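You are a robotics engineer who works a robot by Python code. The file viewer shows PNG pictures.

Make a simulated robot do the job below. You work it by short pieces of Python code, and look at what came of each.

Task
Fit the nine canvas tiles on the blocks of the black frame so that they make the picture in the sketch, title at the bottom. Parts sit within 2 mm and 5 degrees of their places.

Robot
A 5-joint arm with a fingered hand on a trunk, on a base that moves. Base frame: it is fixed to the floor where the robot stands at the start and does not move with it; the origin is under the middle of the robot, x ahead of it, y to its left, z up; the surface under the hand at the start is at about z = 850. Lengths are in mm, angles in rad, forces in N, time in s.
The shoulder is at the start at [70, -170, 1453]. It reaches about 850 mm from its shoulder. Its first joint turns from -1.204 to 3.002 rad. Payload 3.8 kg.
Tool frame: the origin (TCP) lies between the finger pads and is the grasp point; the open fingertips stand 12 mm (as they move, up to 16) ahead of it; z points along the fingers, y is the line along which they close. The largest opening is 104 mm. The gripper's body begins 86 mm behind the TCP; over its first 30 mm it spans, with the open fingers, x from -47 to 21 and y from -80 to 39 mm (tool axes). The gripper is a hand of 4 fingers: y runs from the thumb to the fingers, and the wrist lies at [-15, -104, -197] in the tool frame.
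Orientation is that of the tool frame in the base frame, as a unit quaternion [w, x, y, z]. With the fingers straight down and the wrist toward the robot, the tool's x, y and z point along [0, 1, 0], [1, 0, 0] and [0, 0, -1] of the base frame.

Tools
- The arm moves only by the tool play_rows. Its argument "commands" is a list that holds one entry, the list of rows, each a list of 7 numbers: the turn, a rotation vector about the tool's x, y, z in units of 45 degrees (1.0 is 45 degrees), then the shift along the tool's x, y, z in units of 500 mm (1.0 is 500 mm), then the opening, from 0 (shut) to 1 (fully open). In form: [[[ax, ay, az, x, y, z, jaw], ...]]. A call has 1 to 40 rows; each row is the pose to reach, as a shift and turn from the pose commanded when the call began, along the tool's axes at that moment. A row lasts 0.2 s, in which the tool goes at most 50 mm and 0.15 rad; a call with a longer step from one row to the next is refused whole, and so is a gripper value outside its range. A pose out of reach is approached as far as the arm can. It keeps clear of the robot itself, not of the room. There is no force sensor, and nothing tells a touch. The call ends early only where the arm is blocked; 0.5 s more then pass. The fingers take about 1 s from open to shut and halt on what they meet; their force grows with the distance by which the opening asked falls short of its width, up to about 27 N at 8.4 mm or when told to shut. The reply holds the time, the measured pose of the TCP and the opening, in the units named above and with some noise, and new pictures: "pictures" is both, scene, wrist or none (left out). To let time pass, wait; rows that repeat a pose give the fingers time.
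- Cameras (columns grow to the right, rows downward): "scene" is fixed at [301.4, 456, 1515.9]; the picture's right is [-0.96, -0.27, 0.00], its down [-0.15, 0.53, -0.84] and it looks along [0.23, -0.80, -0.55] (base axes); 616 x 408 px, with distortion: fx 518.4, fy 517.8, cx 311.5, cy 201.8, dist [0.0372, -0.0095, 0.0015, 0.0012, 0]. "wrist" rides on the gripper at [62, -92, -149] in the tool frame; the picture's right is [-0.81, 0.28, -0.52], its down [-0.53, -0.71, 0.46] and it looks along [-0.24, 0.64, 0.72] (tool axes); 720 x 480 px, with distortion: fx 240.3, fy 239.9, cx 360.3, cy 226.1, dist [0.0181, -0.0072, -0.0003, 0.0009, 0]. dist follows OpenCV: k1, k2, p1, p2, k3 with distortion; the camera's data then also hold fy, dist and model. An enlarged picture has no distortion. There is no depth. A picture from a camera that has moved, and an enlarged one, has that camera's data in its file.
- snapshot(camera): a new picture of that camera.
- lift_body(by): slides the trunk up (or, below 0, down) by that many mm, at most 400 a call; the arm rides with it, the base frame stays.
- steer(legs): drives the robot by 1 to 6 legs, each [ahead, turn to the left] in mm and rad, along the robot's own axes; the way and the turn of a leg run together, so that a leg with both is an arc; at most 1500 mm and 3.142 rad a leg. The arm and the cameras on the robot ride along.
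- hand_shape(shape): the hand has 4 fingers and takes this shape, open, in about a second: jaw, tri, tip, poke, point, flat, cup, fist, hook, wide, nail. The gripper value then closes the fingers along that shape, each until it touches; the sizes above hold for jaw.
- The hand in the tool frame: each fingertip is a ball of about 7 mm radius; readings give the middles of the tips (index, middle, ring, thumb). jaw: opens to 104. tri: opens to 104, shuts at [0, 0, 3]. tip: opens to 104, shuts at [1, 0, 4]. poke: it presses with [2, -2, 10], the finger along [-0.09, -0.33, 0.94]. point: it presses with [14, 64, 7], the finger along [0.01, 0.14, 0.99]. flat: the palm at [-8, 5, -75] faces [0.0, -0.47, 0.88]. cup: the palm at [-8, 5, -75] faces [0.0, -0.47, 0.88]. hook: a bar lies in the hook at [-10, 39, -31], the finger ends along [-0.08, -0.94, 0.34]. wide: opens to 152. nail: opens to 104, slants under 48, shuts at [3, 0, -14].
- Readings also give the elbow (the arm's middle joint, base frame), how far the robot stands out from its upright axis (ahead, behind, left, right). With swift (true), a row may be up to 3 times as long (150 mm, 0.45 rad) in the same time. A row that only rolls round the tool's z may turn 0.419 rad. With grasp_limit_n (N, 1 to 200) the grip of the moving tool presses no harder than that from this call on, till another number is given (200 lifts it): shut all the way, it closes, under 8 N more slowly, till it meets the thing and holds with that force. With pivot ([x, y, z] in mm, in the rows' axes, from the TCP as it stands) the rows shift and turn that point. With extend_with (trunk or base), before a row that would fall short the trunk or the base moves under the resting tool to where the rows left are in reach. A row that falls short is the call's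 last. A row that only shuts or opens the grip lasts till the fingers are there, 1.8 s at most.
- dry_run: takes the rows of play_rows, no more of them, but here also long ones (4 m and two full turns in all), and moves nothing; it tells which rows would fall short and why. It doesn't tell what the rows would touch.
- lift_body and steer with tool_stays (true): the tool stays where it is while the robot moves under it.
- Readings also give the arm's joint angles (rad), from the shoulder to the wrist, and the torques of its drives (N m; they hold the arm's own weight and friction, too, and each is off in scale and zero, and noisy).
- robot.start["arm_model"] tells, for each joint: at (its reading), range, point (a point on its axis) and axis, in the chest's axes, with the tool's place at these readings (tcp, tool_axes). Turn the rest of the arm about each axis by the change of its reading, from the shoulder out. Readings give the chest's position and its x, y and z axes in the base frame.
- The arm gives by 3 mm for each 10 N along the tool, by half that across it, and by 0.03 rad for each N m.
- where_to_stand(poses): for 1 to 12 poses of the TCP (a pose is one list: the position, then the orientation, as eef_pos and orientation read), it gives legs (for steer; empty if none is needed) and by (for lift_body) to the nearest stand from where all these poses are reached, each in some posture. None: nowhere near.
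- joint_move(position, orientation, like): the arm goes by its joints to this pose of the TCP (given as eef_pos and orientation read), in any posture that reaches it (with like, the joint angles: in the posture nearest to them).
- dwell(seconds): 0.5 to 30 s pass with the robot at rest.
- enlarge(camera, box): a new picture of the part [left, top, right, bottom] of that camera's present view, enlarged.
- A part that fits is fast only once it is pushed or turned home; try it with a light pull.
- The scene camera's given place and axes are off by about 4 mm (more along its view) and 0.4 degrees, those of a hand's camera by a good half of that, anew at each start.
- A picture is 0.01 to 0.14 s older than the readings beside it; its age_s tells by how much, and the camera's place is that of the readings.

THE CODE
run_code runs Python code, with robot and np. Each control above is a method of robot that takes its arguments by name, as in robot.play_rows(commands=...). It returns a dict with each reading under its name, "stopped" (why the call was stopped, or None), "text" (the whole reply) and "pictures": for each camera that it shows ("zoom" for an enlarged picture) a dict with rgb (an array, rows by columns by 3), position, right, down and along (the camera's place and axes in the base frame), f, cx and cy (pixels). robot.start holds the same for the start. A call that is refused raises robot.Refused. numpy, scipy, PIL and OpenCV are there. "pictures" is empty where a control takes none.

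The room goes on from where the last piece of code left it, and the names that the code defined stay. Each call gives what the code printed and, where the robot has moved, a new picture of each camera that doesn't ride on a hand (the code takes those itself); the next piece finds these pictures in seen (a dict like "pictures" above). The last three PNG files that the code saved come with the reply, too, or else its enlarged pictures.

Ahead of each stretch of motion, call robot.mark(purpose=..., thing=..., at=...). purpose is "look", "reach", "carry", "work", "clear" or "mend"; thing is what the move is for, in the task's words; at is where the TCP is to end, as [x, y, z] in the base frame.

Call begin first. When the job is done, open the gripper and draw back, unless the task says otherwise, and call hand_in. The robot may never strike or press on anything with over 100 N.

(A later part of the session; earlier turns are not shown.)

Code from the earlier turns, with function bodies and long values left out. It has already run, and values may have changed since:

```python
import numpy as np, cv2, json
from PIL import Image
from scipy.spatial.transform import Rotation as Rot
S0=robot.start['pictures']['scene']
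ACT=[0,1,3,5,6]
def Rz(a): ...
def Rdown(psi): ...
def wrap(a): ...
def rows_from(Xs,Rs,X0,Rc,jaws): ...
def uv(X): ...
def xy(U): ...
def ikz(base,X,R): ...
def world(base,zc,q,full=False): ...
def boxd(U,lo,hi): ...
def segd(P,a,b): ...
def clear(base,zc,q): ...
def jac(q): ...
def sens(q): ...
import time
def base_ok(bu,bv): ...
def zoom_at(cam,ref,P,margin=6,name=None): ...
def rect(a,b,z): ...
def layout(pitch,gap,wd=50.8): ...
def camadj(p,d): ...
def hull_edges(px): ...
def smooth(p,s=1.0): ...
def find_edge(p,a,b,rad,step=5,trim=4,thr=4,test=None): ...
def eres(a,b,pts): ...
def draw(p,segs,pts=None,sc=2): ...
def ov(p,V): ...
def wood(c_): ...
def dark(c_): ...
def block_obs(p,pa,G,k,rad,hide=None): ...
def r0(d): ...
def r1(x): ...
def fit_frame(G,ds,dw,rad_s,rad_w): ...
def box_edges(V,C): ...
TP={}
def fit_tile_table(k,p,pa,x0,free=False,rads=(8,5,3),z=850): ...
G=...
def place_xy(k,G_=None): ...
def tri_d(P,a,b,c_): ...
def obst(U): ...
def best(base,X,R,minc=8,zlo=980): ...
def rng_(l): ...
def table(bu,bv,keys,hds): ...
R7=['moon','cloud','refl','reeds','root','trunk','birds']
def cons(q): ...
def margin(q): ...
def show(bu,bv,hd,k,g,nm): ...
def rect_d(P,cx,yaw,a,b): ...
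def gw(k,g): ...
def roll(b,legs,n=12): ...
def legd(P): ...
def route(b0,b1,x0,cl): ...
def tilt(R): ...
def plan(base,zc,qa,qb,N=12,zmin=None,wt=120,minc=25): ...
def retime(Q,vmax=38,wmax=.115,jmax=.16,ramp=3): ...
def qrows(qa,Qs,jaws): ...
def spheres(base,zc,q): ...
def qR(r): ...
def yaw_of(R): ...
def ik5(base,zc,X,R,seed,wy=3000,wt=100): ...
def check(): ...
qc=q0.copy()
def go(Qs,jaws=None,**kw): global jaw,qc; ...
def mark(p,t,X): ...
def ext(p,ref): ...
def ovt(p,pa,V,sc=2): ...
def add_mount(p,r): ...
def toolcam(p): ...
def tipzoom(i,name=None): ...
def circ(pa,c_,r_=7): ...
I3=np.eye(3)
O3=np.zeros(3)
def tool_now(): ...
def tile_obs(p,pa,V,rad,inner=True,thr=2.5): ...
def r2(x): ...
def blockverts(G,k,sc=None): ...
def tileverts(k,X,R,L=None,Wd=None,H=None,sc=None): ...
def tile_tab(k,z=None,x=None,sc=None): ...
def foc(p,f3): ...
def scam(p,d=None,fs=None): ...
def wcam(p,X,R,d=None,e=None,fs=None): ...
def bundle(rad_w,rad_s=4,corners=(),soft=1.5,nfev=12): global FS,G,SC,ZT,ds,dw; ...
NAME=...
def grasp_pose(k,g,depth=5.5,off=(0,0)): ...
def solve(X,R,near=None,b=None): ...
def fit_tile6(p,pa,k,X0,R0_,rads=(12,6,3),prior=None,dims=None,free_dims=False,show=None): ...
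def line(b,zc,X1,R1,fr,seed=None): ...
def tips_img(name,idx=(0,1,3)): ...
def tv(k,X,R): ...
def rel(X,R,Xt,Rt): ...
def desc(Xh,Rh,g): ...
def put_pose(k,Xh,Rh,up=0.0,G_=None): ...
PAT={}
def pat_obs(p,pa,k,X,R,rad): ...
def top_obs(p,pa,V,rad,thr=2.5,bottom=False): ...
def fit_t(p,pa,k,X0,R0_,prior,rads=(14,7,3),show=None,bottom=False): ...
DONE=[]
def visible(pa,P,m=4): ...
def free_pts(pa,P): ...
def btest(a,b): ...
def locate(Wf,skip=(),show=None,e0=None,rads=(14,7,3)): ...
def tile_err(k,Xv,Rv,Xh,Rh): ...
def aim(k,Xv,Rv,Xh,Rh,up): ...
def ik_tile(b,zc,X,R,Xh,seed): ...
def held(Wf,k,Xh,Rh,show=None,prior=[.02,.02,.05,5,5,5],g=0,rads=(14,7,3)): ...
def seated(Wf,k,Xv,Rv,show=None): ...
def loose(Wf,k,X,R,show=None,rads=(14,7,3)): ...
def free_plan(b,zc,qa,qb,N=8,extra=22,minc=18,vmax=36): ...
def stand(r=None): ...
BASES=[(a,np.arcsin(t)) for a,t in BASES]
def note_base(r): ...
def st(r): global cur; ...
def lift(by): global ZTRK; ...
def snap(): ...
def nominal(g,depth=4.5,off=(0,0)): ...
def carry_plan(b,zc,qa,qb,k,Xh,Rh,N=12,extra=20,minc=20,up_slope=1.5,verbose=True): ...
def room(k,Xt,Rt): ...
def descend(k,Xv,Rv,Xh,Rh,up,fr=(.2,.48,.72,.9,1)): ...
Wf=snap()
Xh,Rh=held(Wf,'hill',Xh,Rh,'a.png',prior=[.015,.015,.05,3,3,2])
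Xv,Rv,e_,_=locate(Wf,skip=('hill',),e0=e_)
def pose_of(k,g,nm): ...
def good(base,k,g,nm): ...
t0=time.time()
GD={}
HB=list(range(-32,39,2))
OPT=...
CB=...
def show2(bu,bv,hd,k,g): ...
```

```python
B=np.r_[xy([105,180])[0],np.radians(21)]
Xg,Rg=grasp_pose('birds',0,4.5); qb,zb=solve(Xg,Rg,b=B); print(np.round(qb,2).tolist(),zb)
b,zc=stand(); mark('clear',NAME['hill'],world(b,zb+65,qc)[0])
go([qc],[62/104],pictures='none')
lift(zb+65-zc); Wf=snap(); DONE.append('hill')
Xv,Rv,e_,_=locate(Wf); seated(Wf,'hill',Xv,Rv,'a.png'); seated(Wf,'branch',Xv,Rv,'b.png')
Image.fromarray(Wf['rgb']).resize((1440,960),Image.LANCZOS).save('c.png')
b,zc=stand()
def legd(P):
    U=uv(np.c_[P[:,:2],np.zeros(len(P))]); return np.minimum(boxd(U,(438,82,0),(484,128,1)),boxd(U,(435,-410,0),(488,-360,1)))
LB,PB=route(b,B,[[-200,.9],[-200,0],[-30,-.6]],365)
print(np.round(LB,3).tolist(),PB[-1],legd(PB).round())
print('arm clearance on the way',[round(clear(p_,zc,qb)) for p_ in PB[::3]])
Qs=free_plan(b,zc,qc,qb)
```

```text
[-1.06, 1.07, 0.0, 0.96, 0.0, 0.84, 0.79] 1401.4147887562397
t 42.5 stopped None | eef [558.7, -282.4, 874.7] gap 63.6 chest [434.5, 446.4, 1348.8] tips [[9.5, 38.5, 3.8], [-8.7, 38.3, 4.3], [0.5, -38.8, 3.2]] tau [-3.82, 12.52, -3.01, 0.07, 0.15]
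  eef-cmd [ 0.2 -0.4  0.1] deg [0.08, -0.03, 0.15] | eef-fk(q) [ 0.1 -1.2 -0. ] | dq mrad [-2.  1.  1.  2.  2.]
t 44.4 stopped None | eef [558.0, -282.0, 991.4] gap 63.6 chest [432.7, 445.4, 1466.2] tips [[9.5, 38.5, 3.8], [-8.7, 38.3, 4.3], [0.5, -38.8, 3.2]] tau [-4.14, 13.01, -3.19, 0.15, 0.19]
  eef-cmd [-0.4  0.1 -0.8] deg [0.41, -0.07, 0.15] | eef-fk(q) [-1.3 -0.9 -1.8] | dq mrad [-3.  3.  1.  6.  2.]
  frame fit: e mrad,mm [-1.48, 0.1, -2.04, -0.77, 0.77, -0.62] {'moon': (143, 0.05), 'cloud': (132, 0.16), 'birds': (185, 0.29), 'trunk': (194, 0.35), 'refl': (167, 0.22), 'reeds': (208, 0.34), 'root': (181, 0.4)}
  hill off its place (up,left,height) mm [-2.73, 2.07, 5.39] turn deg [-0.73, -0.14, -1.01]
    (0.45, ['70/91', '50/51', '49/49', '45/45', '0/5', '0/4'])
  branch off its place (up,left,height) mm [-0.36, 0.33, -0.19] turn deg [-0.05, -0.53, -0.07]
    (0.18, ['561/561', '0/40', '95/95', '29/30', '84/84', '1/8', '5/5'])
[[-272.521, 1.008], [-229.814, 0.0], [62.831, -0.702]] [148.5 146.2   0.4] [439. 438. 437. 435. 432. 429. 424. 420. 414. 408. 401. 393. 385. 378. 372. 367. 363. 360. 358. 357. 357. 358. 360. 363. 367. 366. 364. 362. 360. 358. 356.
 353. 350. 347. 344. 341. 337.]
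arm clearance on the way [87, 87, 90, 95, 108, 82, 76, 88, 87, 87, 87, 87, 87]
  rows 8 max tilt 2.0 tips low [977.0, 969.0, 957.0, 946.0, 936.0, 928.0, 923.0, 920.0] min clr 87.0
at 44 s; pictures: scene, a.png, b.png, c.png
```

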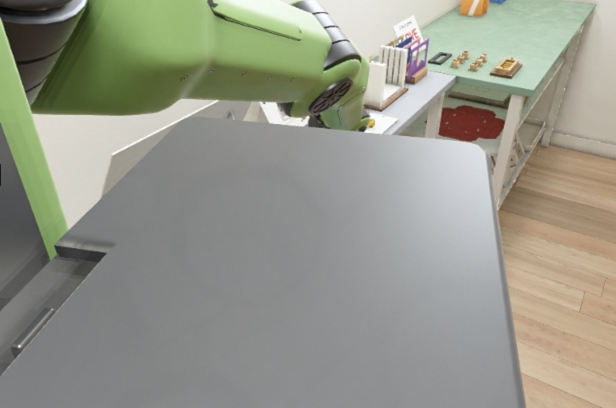

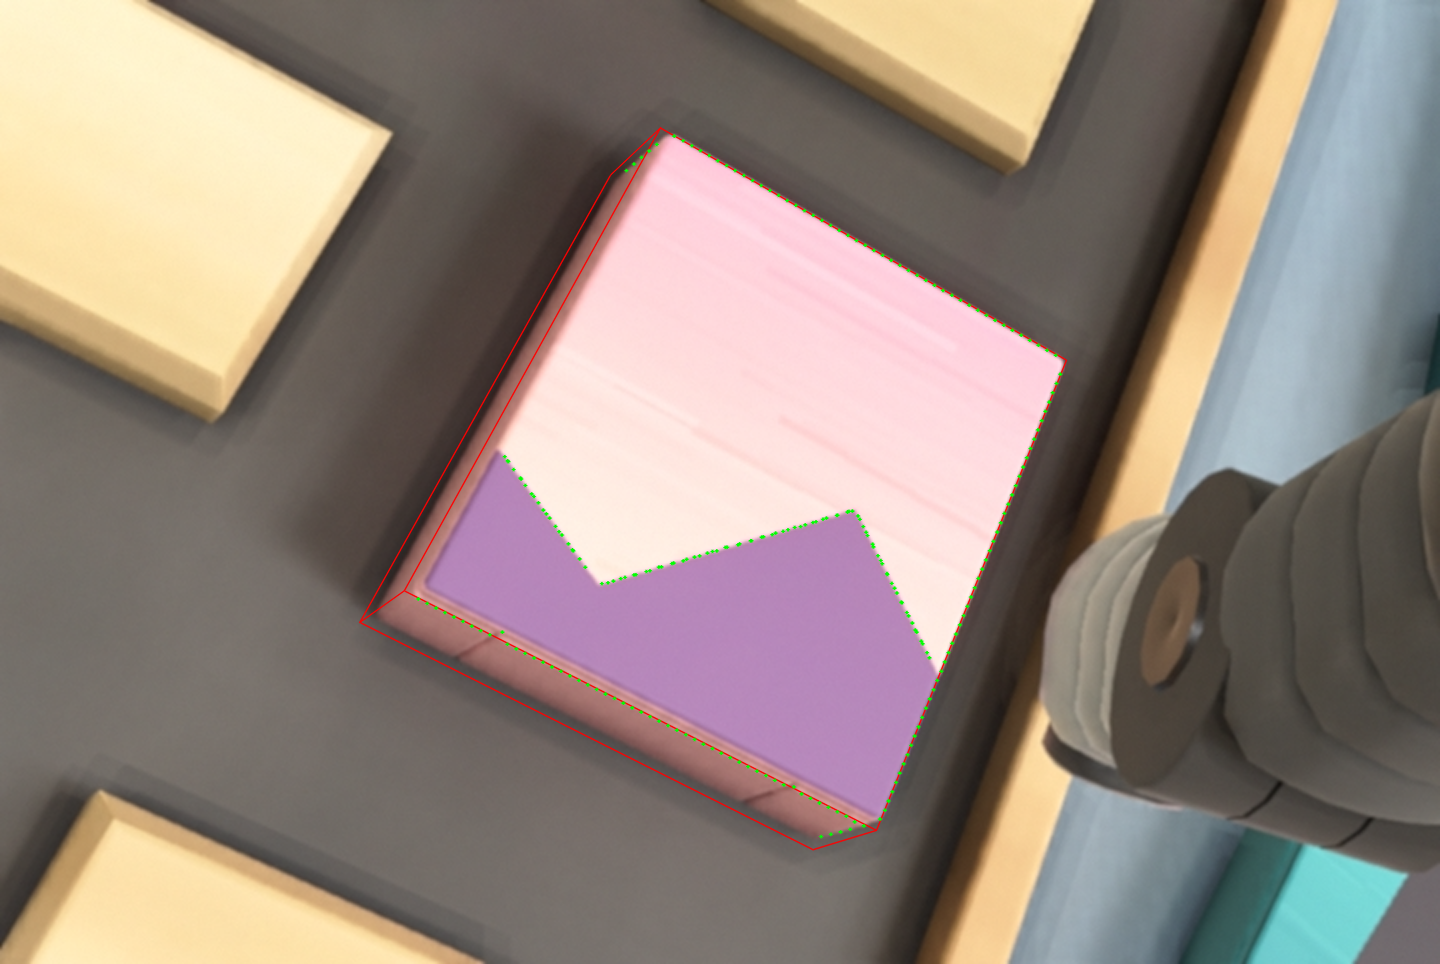

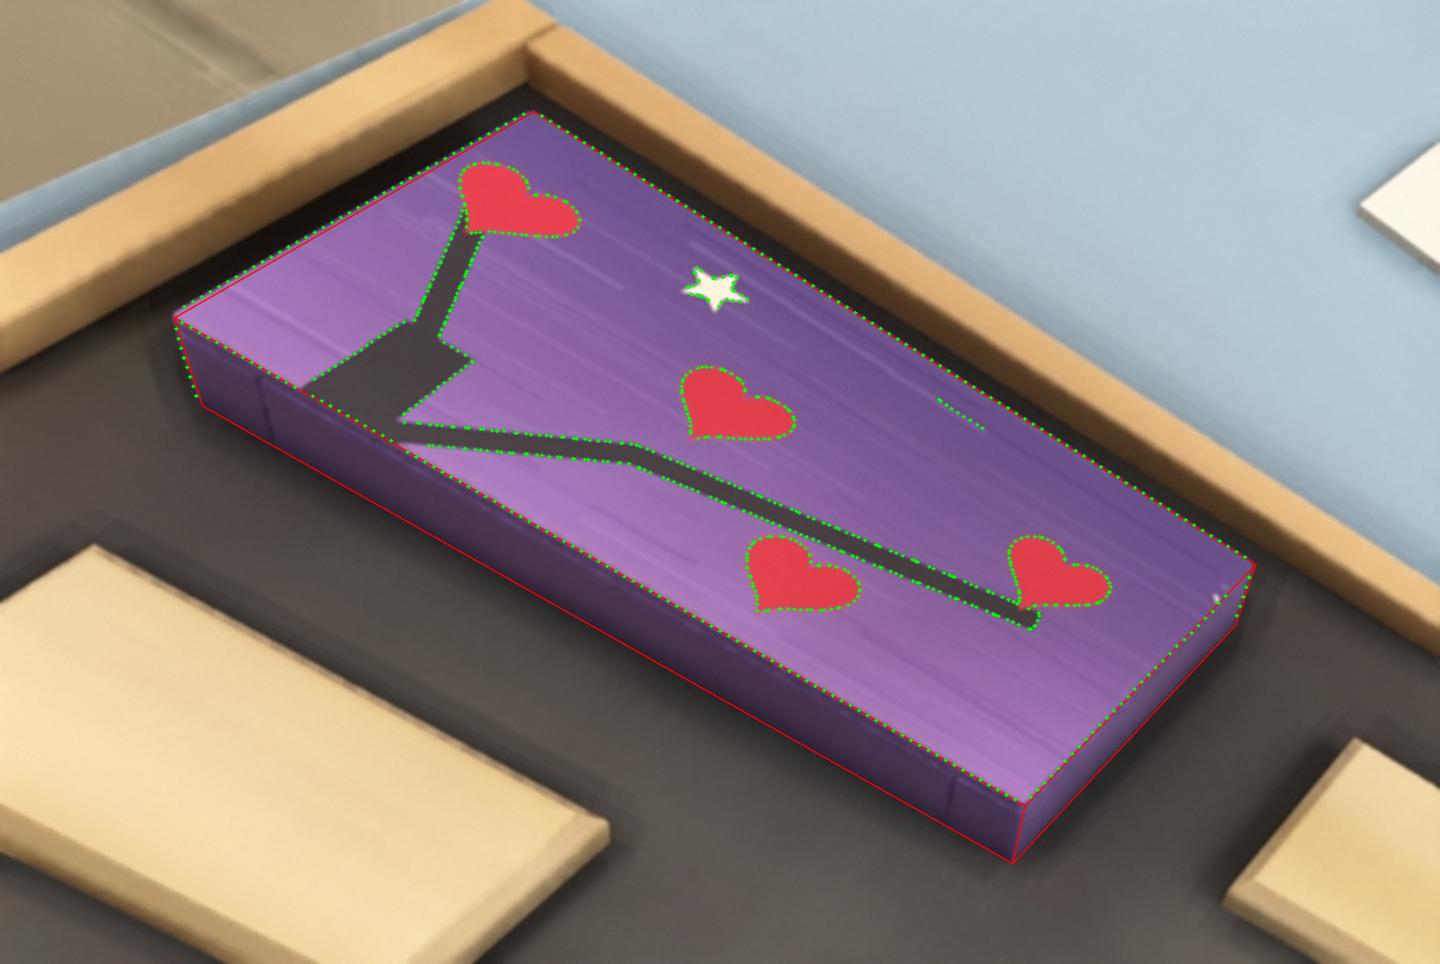

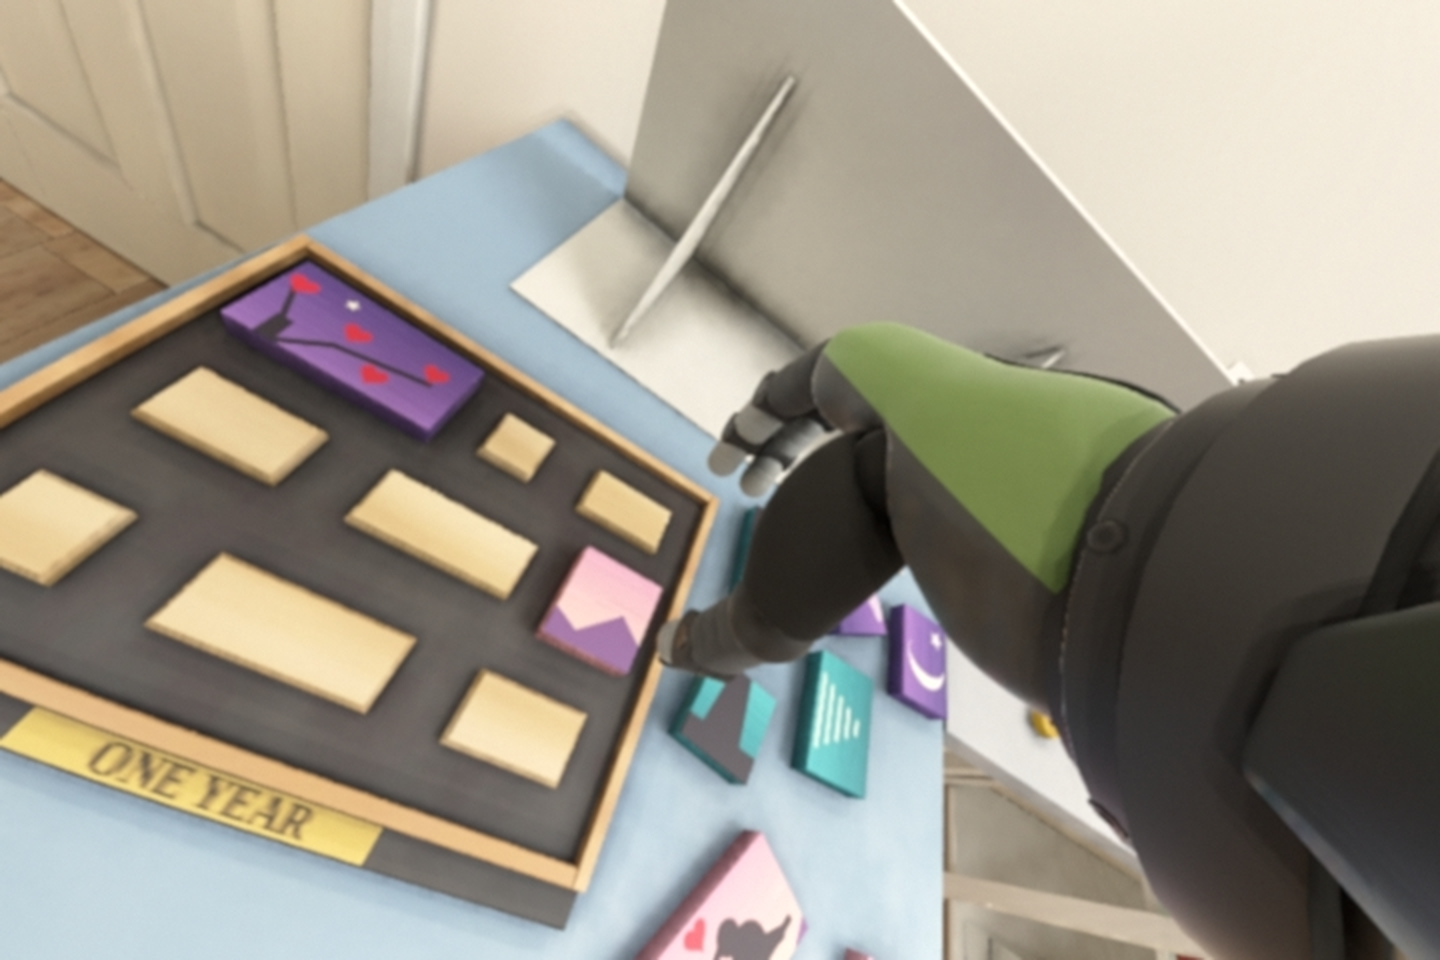

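```python
def seated(Wf,k,Xv,Rv,show=None,rads=(7,4,2.5)):
    X0,R0_=place_xy(k),Rz(np.radians(G[2]))
    p=zoom_at('wrist',wcam(Wf,Xv,Rv),tv(k,X0,R0_),12)
    Xt,Rt,inf=fit_t(p,wcam(p,Xv,Rv),k,X0,R0_,[.03,.03,.03,3,3,3],rads=rads,show=show); tile_err(k,O3,I3,Xt,Rt); print('   ',inf); return Xt,Rt
seated(Wf,'hill',Xv,Rv,'a.png')
for k,nm in (('root',None),('refl','b.png'),('moon','c.png')): loose(Wf,k,Xv,Rv,nm)
```

```text
hill off its place (up,left,height) mm [-0.47, 0.33, 0.29] turn deg [-0.48, -0.27, -0.99]
    (0.3, ['67/93', '49/50', '48/48', '44/44', '5/5', '5/5'])
  root seen off by [-0.61, -0.26, -0.2] 0.21 (0.35, ['105/105', '19/32', '37/42', '46/46', '23/24', '6/7'])
  refl seen off by [-0.58, -0.89, -0.81] -0.16 (0.2, ['350/350', '29/29', '56/56', '27/27', '56/56', '7/7', '6/6'])
  moon seen off by [-0.81, -0.71, -0.31] 0.25 (0.19, ['291/292', '22/23', '51/51', '28/28', '29/29', '7/7', '9/9'])
at 44 s; pictures: a.png, b.png, c.png
```

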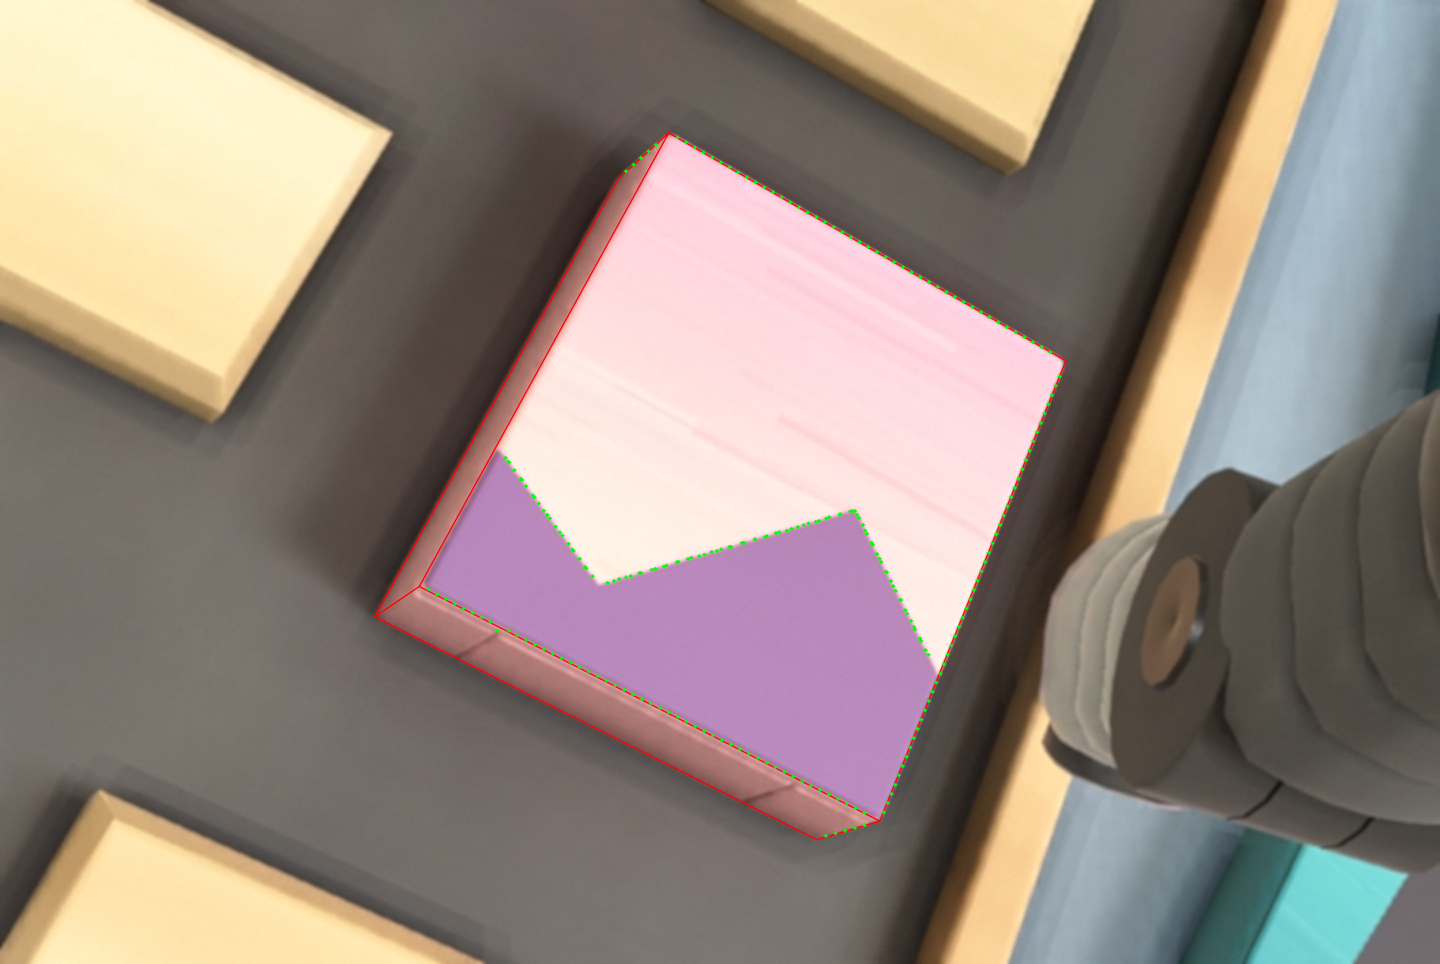

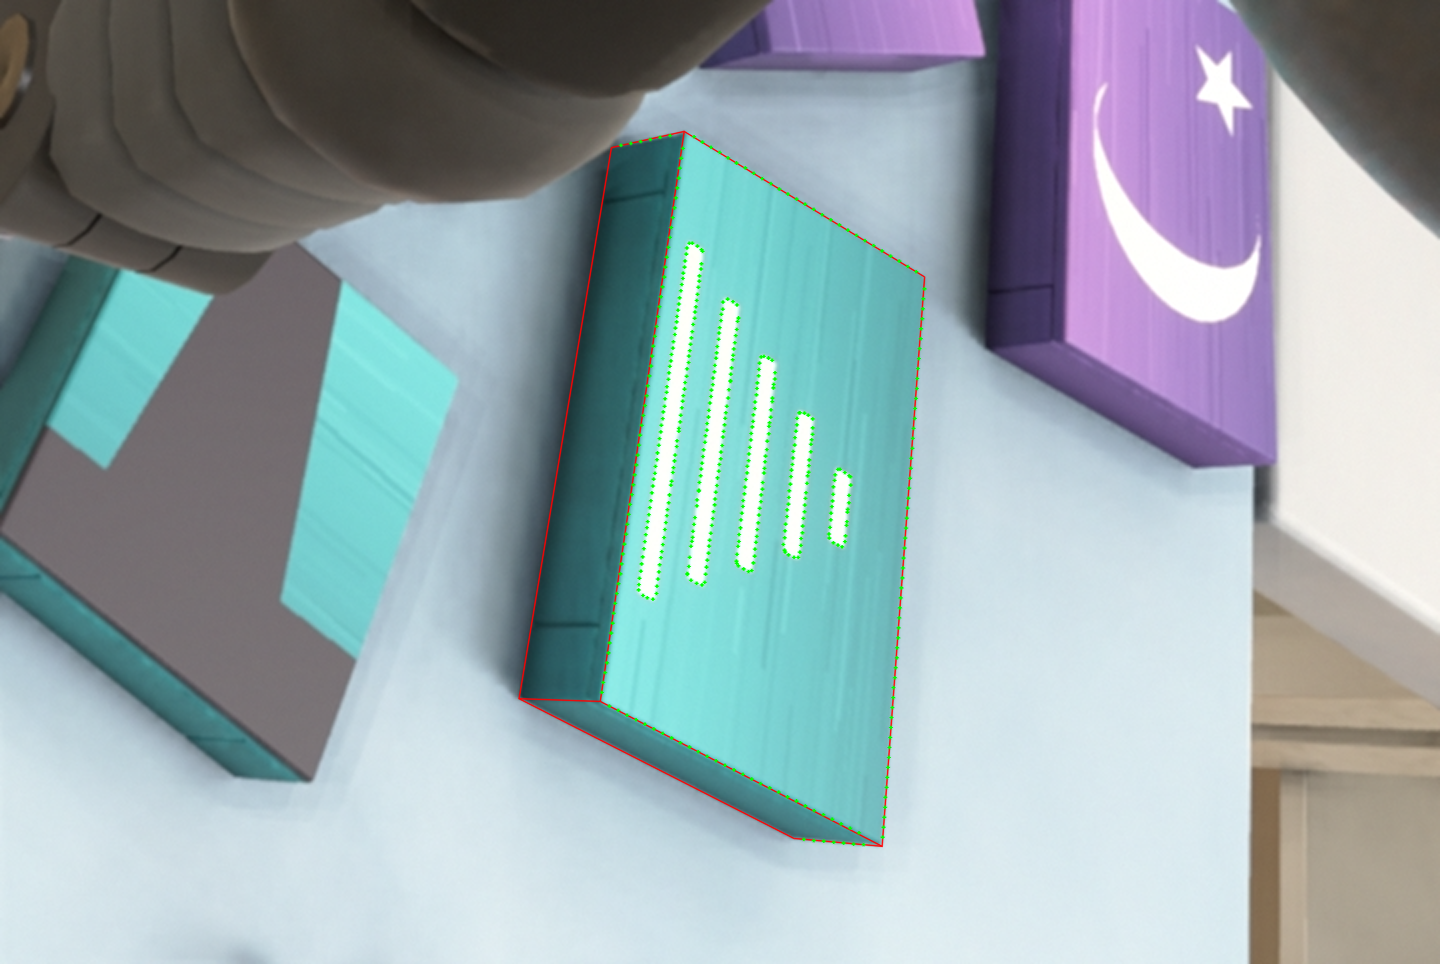

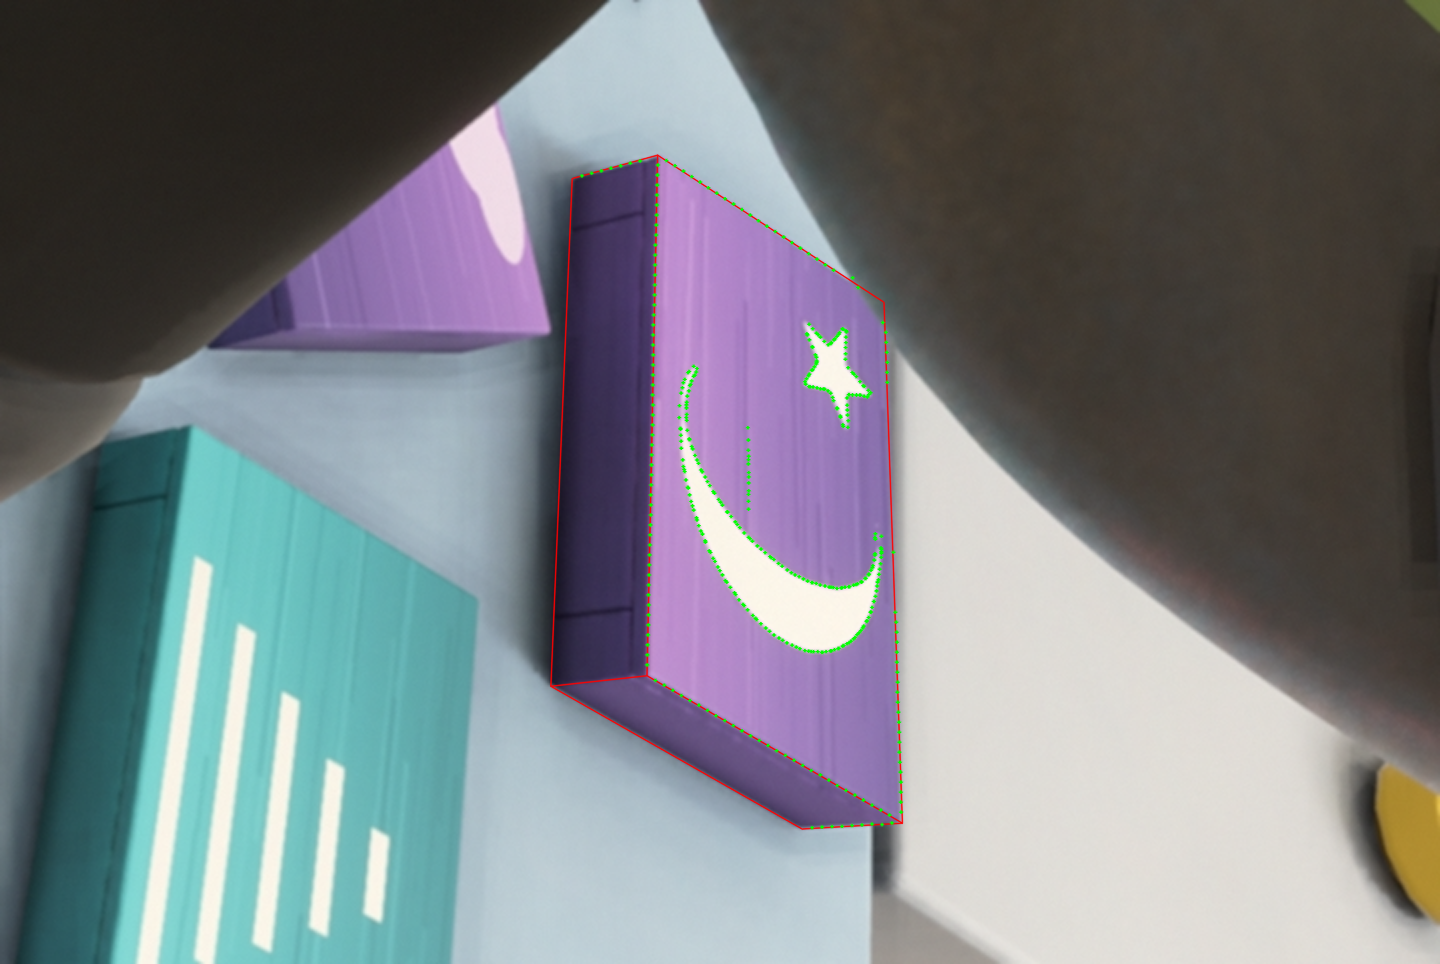

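```python
for k in R7: TP[k]=TP[k]+[-.4,-.4,0]
def drive(legs):
    global BASES
    BASES=[]
    r=st(robot.steer(legs=[[float(a),float(b)] for a,b in legs]))
    if not BASES: BASES=[(r['chest position'][:2],r['robot x, y, heading'][2])]
    print('  base',r['robot x, y, heading'],np.degrees(stand()[0][2]).round(2),uv(stand()[0][:2])[0]); check()
    if r['stopped']: print(r['text'])
    return r
mark('reach',NAME['birds'],Xg)
go(Qs,pictures='none')
drive(LB)
Wf=snap(); Image.fromarray(Wf['rgb']).resize((1440,960),Image.LANCZOS).save('b.png')
X,R=tool_now(); dX,dy=loose(Wf,'birds',X,R,'a.png',rads=(24,12,6,3))
```

```text
t 46.4 stopped None | eef [530.8, -128.9, 930.1] gap 63.6 chest [433.4, 448.1, 1468.6] tips [[9.5, 38.5, 3.8], [-8.7, 38.3, 4.3], [0.5, -38.8, 3.2]] tau [-5.75, 8.66, -1.49, 0.36, 0.2]
  eef-cmd [ 1.9  1.4 -1.3] deg [-0.28, -0.22, 0.01] | eef-fk(q) [1.7 0.6 0.2] | dq mrad [ 3. -4.  2. -5. -5.]
t 52.7 stopped None | eef [416.8, -373.6, 930.5] gap 63.7 chest [148.4, 145.7, 1467.9] tips [[9.5, 38.5, 3.8], [-8.7, 38.3, 4.3], [0.5, -38.8, 3.2]] tau [-5.86, 8.7, -1.47, 0.32, 0.16]
  base [145.4, 147.9, 0.372] 21.35 [105.  179.5]
  eef-cmd [ 0.3  0.6 -0.9] deg [-0.04, -0.1, -0.21] | eef-fk(q) [0.6 0.2 0.3] | dq mrad [ 3. -4. -0. -3. -2.]
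  birds seen off by [0.88, 1.71, -2.0] 0.08 (0.39, ['415/419', '7/77', '4/7', '71/71', '2/5', '2/5'])
at 53 s; pictures: scene, b.png, a.png
```

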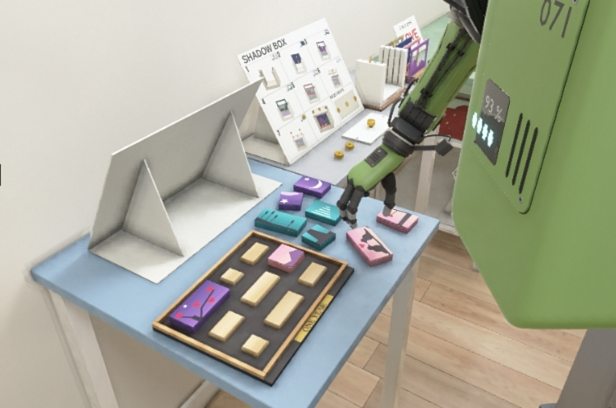

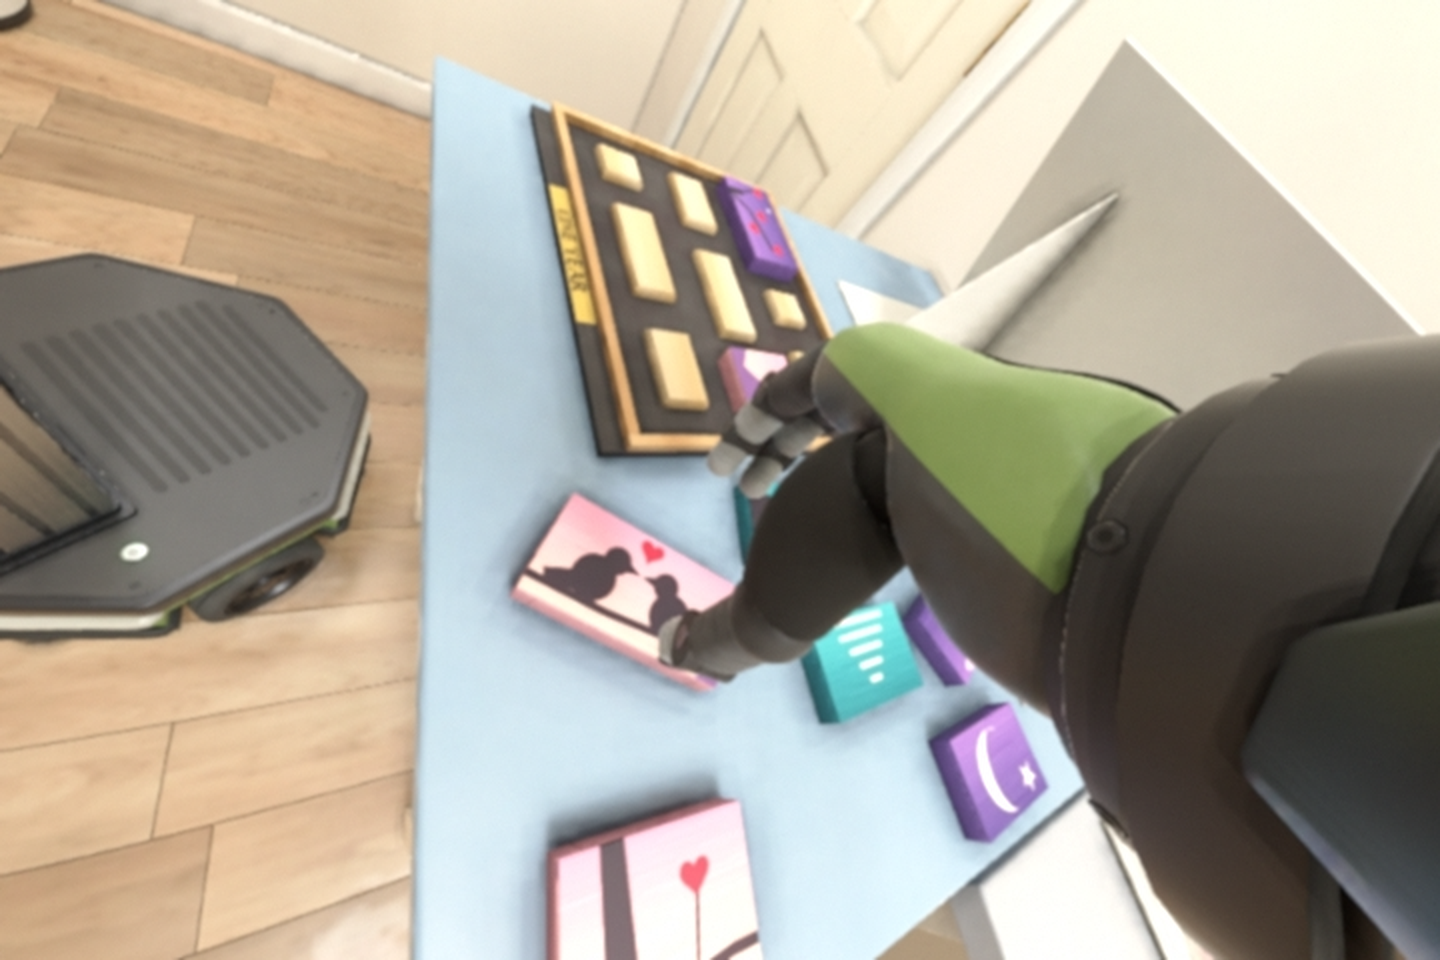

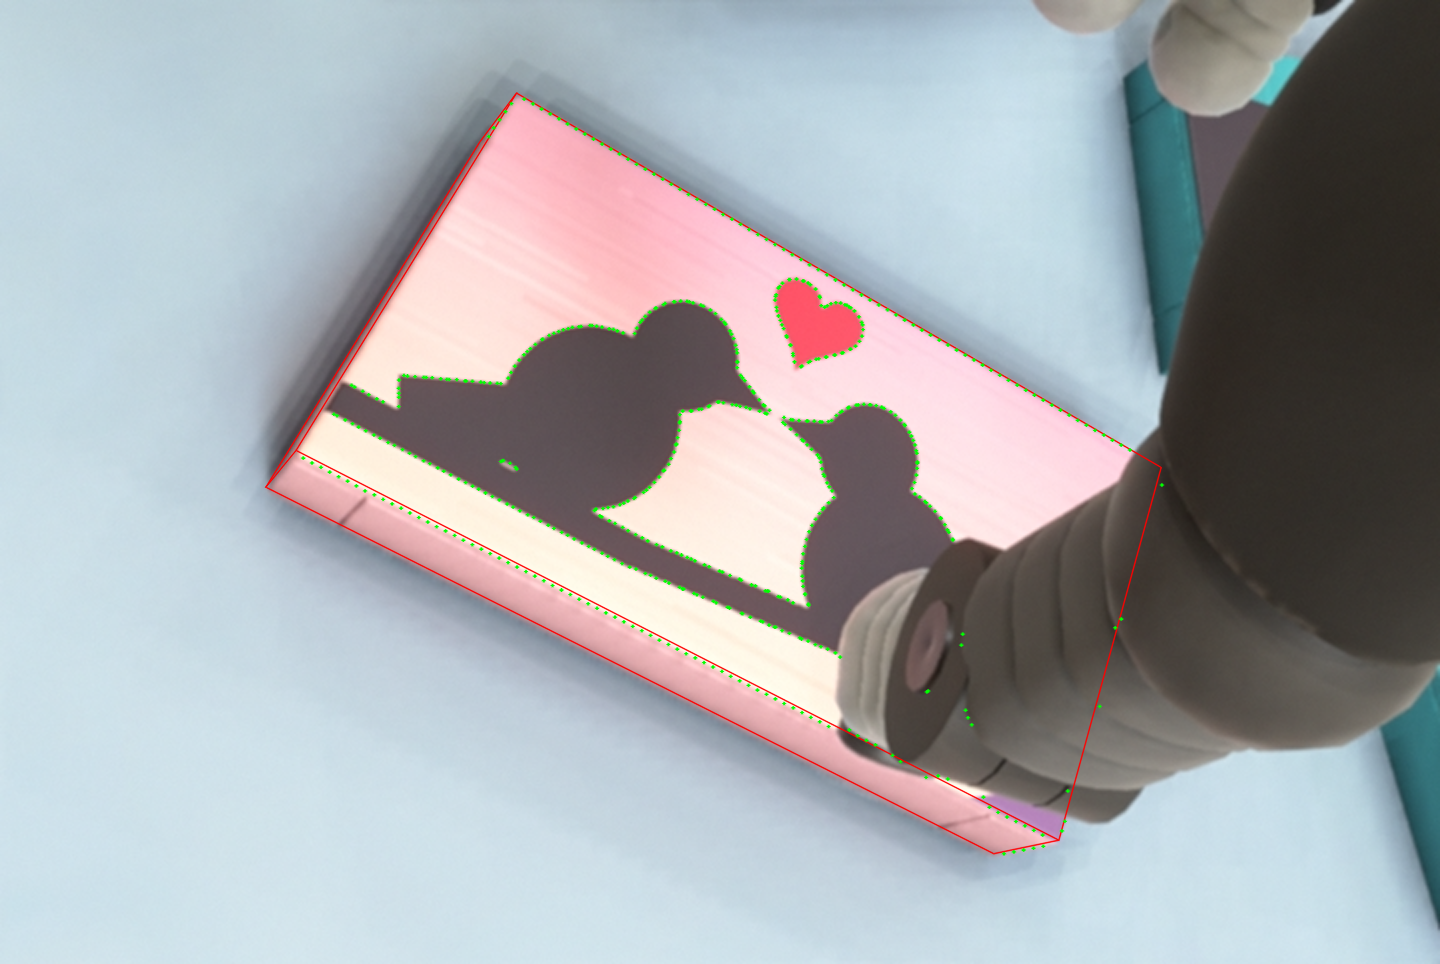

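```python
Xv,Rv,e_,_=locate(Wf); dX,dy=loose(Wf,'birds',Xv,Rv,rads=(12,6,3))
b,zc=stand(); Xg,Rg=grasp_pose('birds',0,4.5)
print('hand off the grasp',Rg.T@(Xv-Xg),np.degrees(Rot.from_matrix(Rv@Rg.T).as_rotvec()).round(2).tolist(),'cmd z',world(b,zc,qc)[0][2])
off=Rg.T@(Xv-Xg-dX*[1,1,0]); print(off)
if abs(off[1])<3.5 and abs(off[0])<5:
    lift(Xg[2]-(Xv[2]+X[2])/2)
    go([qc],[0],grasp_limit_n=8,pictures='none'); Wf=snap()
    Xn,Rn=nominal(0,off=(off[0],0))
    Xh,Rh=held(Wf,'birds',Xn,Rn,show='a.png',prior=[.008,.008,.05,4,3,2],rads=(20,12,6,3))
    Xp,Rp=put_pose('birds',Xh,Rh,0.5); b,zc=stand()
    for q,z in ikz(b,Xp,Rp): print(np.round(q[ACT],2).tolist(),round(z,1),np.round(cons(q),1),zc)
```

```text
frame fit: e mrad,mm [-1.44, -0.47, -1.11, -1.16, -0.86, 1.77] {'cloud': (106, 0.07), 'birds': (124, 0.16), 'trunk': (60, 0.09), 'refl': (136, 0.09), 'reeds': (126, 0.08), 'root': (89, 0.21)}
  birds seen off by [-0.2, 0.78, -0.37] 0.05 (0.38, ['417/421', '7/80', '4/7', '73/73', '1/5', '0/5'])
hand off the grasp [ -0.7   2.5 -65.9] [-0.12, -0.15, 0.05] cmd z 931.3549340739102
[ -1.4   2.2 -65.9]
t 54.0 stopped None | eef [416.5, -374.7, 866.9] gap 63.7 chest [148.1, 144.4, 1401.2] tips [[9.5, 38.5, 3.8], [-8.7, 38.3, 4.3], [0.5, -38.8, 3.2]] tau [-5.73, 7.9, -1.41, 0.31, 0.1]
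  eef-cmd [-0.   0.1  0.6] deg [0.11, -0.04, -0.12] | eef-fk(q) [-0.2  0.7  0.6] | dq mrad [ 1. -0. -2. -0.  0.]
t 55.5 stopped None | eef [416.2, -374.5, 866.6] gap 45.0 chest [148.2, 144.3, 1401.2] tips [[8.7, 27.9, 3.9], [-8.7, 27.9, 3.7], [0.2, -32.6, 3.3]] tau [-5.29, 8.25, -1.66, 0.42, 0.14]
  eef-cmd [-0.3  0.5  0.3] deg [0.11, -0.04, -0.13] | eef-fk(q) [-0.8  0.7  0.5] | dq mrad [ 1. -0. -0. -2.  0.]
  in hand: top middle [2.16, -0.5, 0.35] turn deg [0.49, -0.31, 0.46] (0.29, ['384/386', '5/55', '5/6', '39/52', '5/7', '3/7'])
[-0.78, 1.01, 1.79, -0.63, 1.46] 1408.2 [ 1.1  0.3  0.  88.6] 1401.402390199652
at 56 s; pictures: scene, a.png
```

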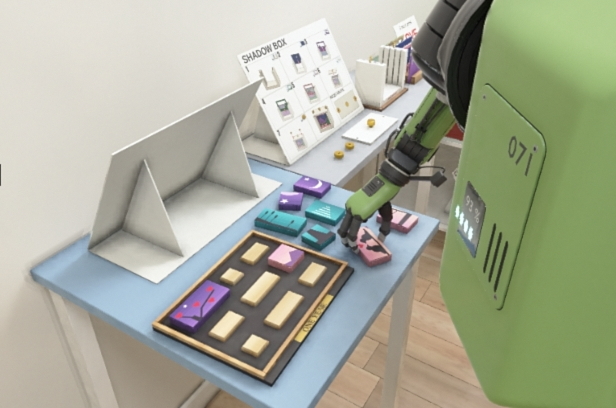

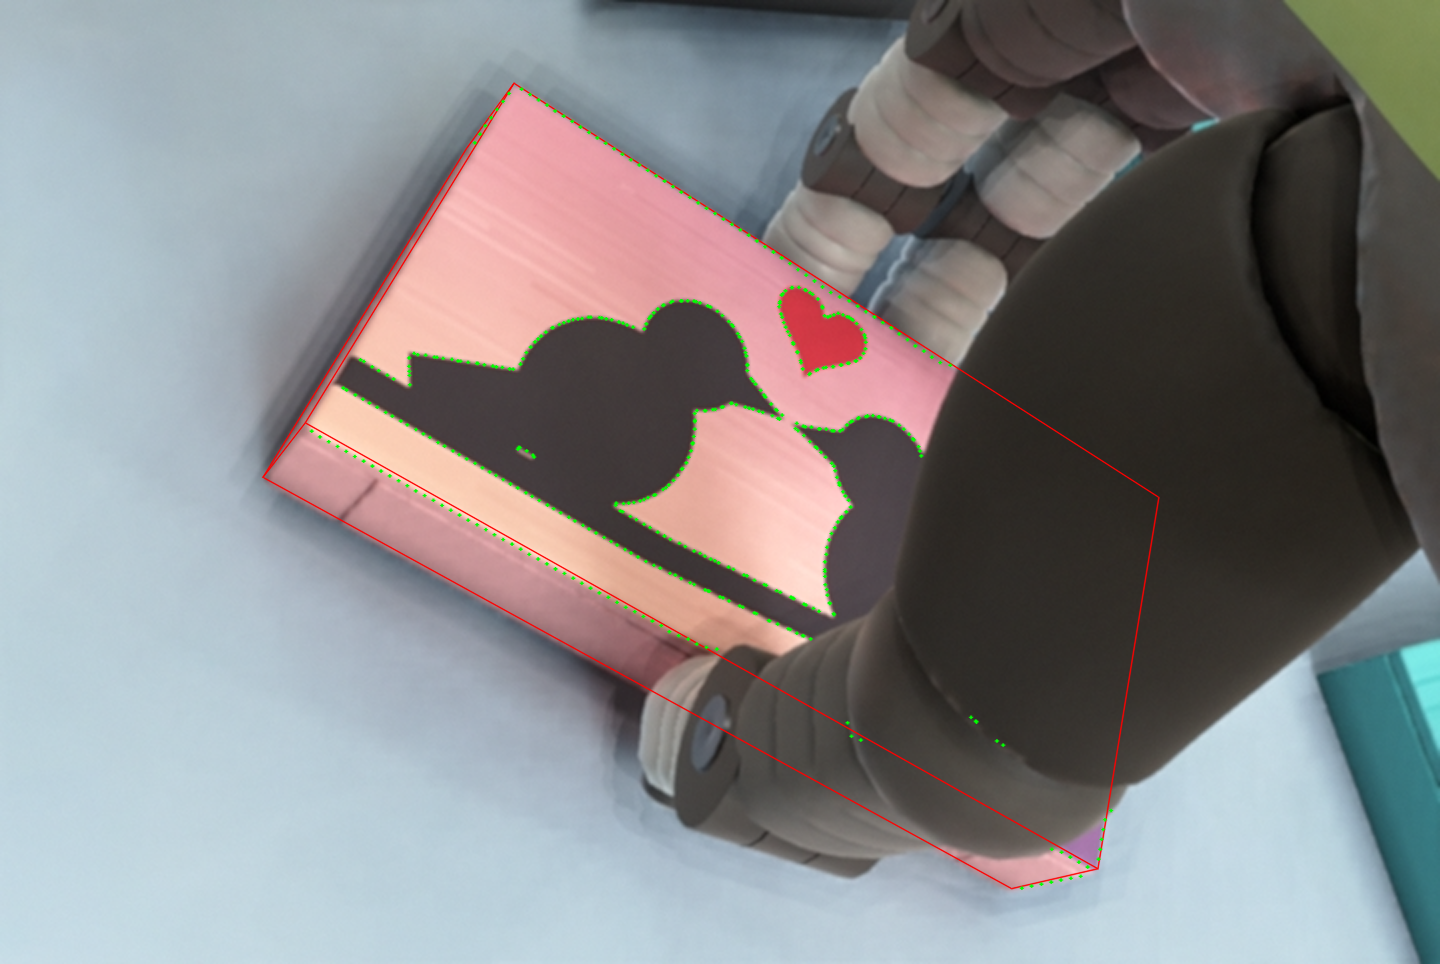

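```python
PAT['birds']['P']=PAT['birds']['P']+[.3,0,0]; Xh=Xh+Rh@[-.3,0,0]
def hover_for(k,Xh,Rh,z,up=18,near=None,b=None):
    b=stand()[0] if b is None else b
    Xp,Rp=put_pose(k,Xh,Rh,1.5); qp,zp=solve(Xp,Rp,near,b); z=zp if z is None else z
    q=qp
    for t in (.33,.66,1): q=ik_tile(b,zp+(z-zp)*t,Xp,Rp,Xh,q)
    qs_=q
    for t in (.5,1): q=ik_tile(b,z,Xp+[0,0,(up-1.5)*t],Rp,Xh,q)
    e=lambda q:round(float(np.degrees(Rot.from_matrix(world(b,z,q)[1]@Rp.T).magnitude())),1)
    print(f'  put: level at chest {zp:.1f}; at chest {z:.1f} tilt on seat {e(qs_)}, in hover {e(q)}; margins {margin(qs_):.2f} {margin(q):.2f}',np.round(q[ACT],2).tolist()); return q,z
b,zc=stand(); qh,z=hover_for('birds',Xh,Rh,zc+30)
Qs=carry_plan(b,z,qc,qh,'birds',Xh,Rh)
```

```text
put: level at chest 1408.3; at chest 1431.4 tilt on seat 0.5, in hover 0.2; margins 0.45 0.40 [-0.76, 0.98, 1.77, -0.62, 1.43]
  [ 509. -247.  901.] tilt 0 yaw 42 low 884 clr 57 room 20.4
  [ 525. -235.  909.] tilt 1 yaw 44 low 892 clr 65 room 25.0
  [ 548. -213.  916.] tilt 1 yaw 45 low 898 clr 71 room 31.2
  [ 568. -186.  917.] tilt 2 yaw 44 low 899 clr 73 room 29.1
  [ 585. -158.  917.] tilt 2 yaw 42 low 898 clr 71 room 22.6
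  [ 599. -128.  915.] tilt 2 yaw 37 low 897 clr 69 room 21.4
  [ 610. -102.  915.] tilt 2 yaw 32 low 897 clr 69 room 21.4
  [616. -79. 915.] tilt 1 yaw 26 low 897 clr 69 room 22.2
  [619. -62. 915.] tilt 1 yaw 20 low 897 clr 70 room 22.6
  [620. -49. 914.] tilt 0 yaw 13 low 897 clr 70 room 22.0
  [619. -41. 912.] tilt 1 yaw 7 low 895 clr 68 room 20.0
  [616. -39. 907.] tilt 1 yaw 0 low 890 clr 64 room 16.8
  [613. -38. 901.] tilt 1 yaw -6 low 884 clr 57 room 13.9
  [611. -38. 896.] tilt 1 yaw -10 low 880 clr 53 room 12.0
  [610. -38. 894.] tilt 1 yaw -12 low 877 clr 51 room 9.9
at 56 s; pictures: none, as the robot has not moved
```

```python
def scene_tile(k,Xt,Rt,show=None,rads=(10,5,3),prior=[.03,.03,.03,3,3,3]):
    p=zoom_at('scene',scam(S0),tv(k,Xt,Rt),6)
    a,b_,inf=fit_t(p,scam(p),k,Xt,Rt,prior,rads=rads,show=show); print('  scene:',end=''); tile_err(k,O3,I3,a,b_); print('   ',inf); return a,b_
mark('carry',NAME['birds'],put_pose('birds',Xh,Rh)[0])
lift(z-zc); go(Qs,pictures='none'); Wf=snap()
Xh,Rh=held(Wf,'birds',Xh,Rh,'a.png',prior=[.015,.015,.05,3,3,2]); Xv,Rv,e_,_=locate(Wf,skip=('birds',),show='b.png'); d,a=tile_err('birds',Xv,Rv,Xh,Rh)
scene_tile('birds',Xv+Rv@Xh,Rv@Rh,'c.png',prior=[.01,.01,.03,3,3,.5]);
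```

```text
t 56.6 stopped None | eef [417.1, -373.7, 896.6] gap 45.1 chest [148.7, 144.8, 1432.4] tips [[8.9, 28.2, 4.1], [-8.7, 27.9, 3.7], [-0.7, -34.1, 3.6]] tau [-5.25, 8.05, -1.65, 0.39, 0.14]
  eef-cmd [0.4 1.3 0.3] deg [0.11, -0.04, -0.13] | eef-fk(q) [0.6 0.5 1.1] | dq mrad [ 1. -2.  2. -3.  0.]
t 60.0 stopped None | eef [578.1, -196.5, 894.7] gap 45.1 chest [148.4, 145.4, 1434.0] tips [[8.9, 28.2, 4.1], [-8.7, 27.9, 3.7], [-0.7, -34.1, 3.6]] tau [-0.27, 9.26, 2.99, 0.0, 0.18]
  eef-cmd [-0.6  0.1  0.5] deg [0.01, -0.01, 0.03] | eef-fk(q) [-1.6  0.5  1.8] | dq mrad [ 7. -7. -8.  5. -9.]
  in hand: top middle [1.93, -2.05, 0.16] turn deg [0.21, -0.45, 0.18] (0.32, ['379/382', '51/53', '5/7', '53/53', '6/6', '7/7'])
  frame fit: e mrad,mm [-0.13, -0.68, -0.17, -0.66, -0.15, 1.67] {'cloud': (38, 0.54), 'trunk': (180, 0.13), 'refl': (153, 0.39), 'reeds': (198, 0.14), 'root': (158, 0.3)}
  birds off its place (up,left,height) mm [-1.38, -0.48, 19.41] turn deg [-0.13, -0.59, 0.31]
  scene:  birds off its place (up,left,height) mm [-0.88, 0.1, 19.39] turn deg [-0.09, -0.59, 0.45]
    (0.11, ['433/434', '31/32', '33/39', '5/5', '56/58', '8/8', '7/7'])
at 60 s; pictures: scene, a.png, b.png, c.png
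```

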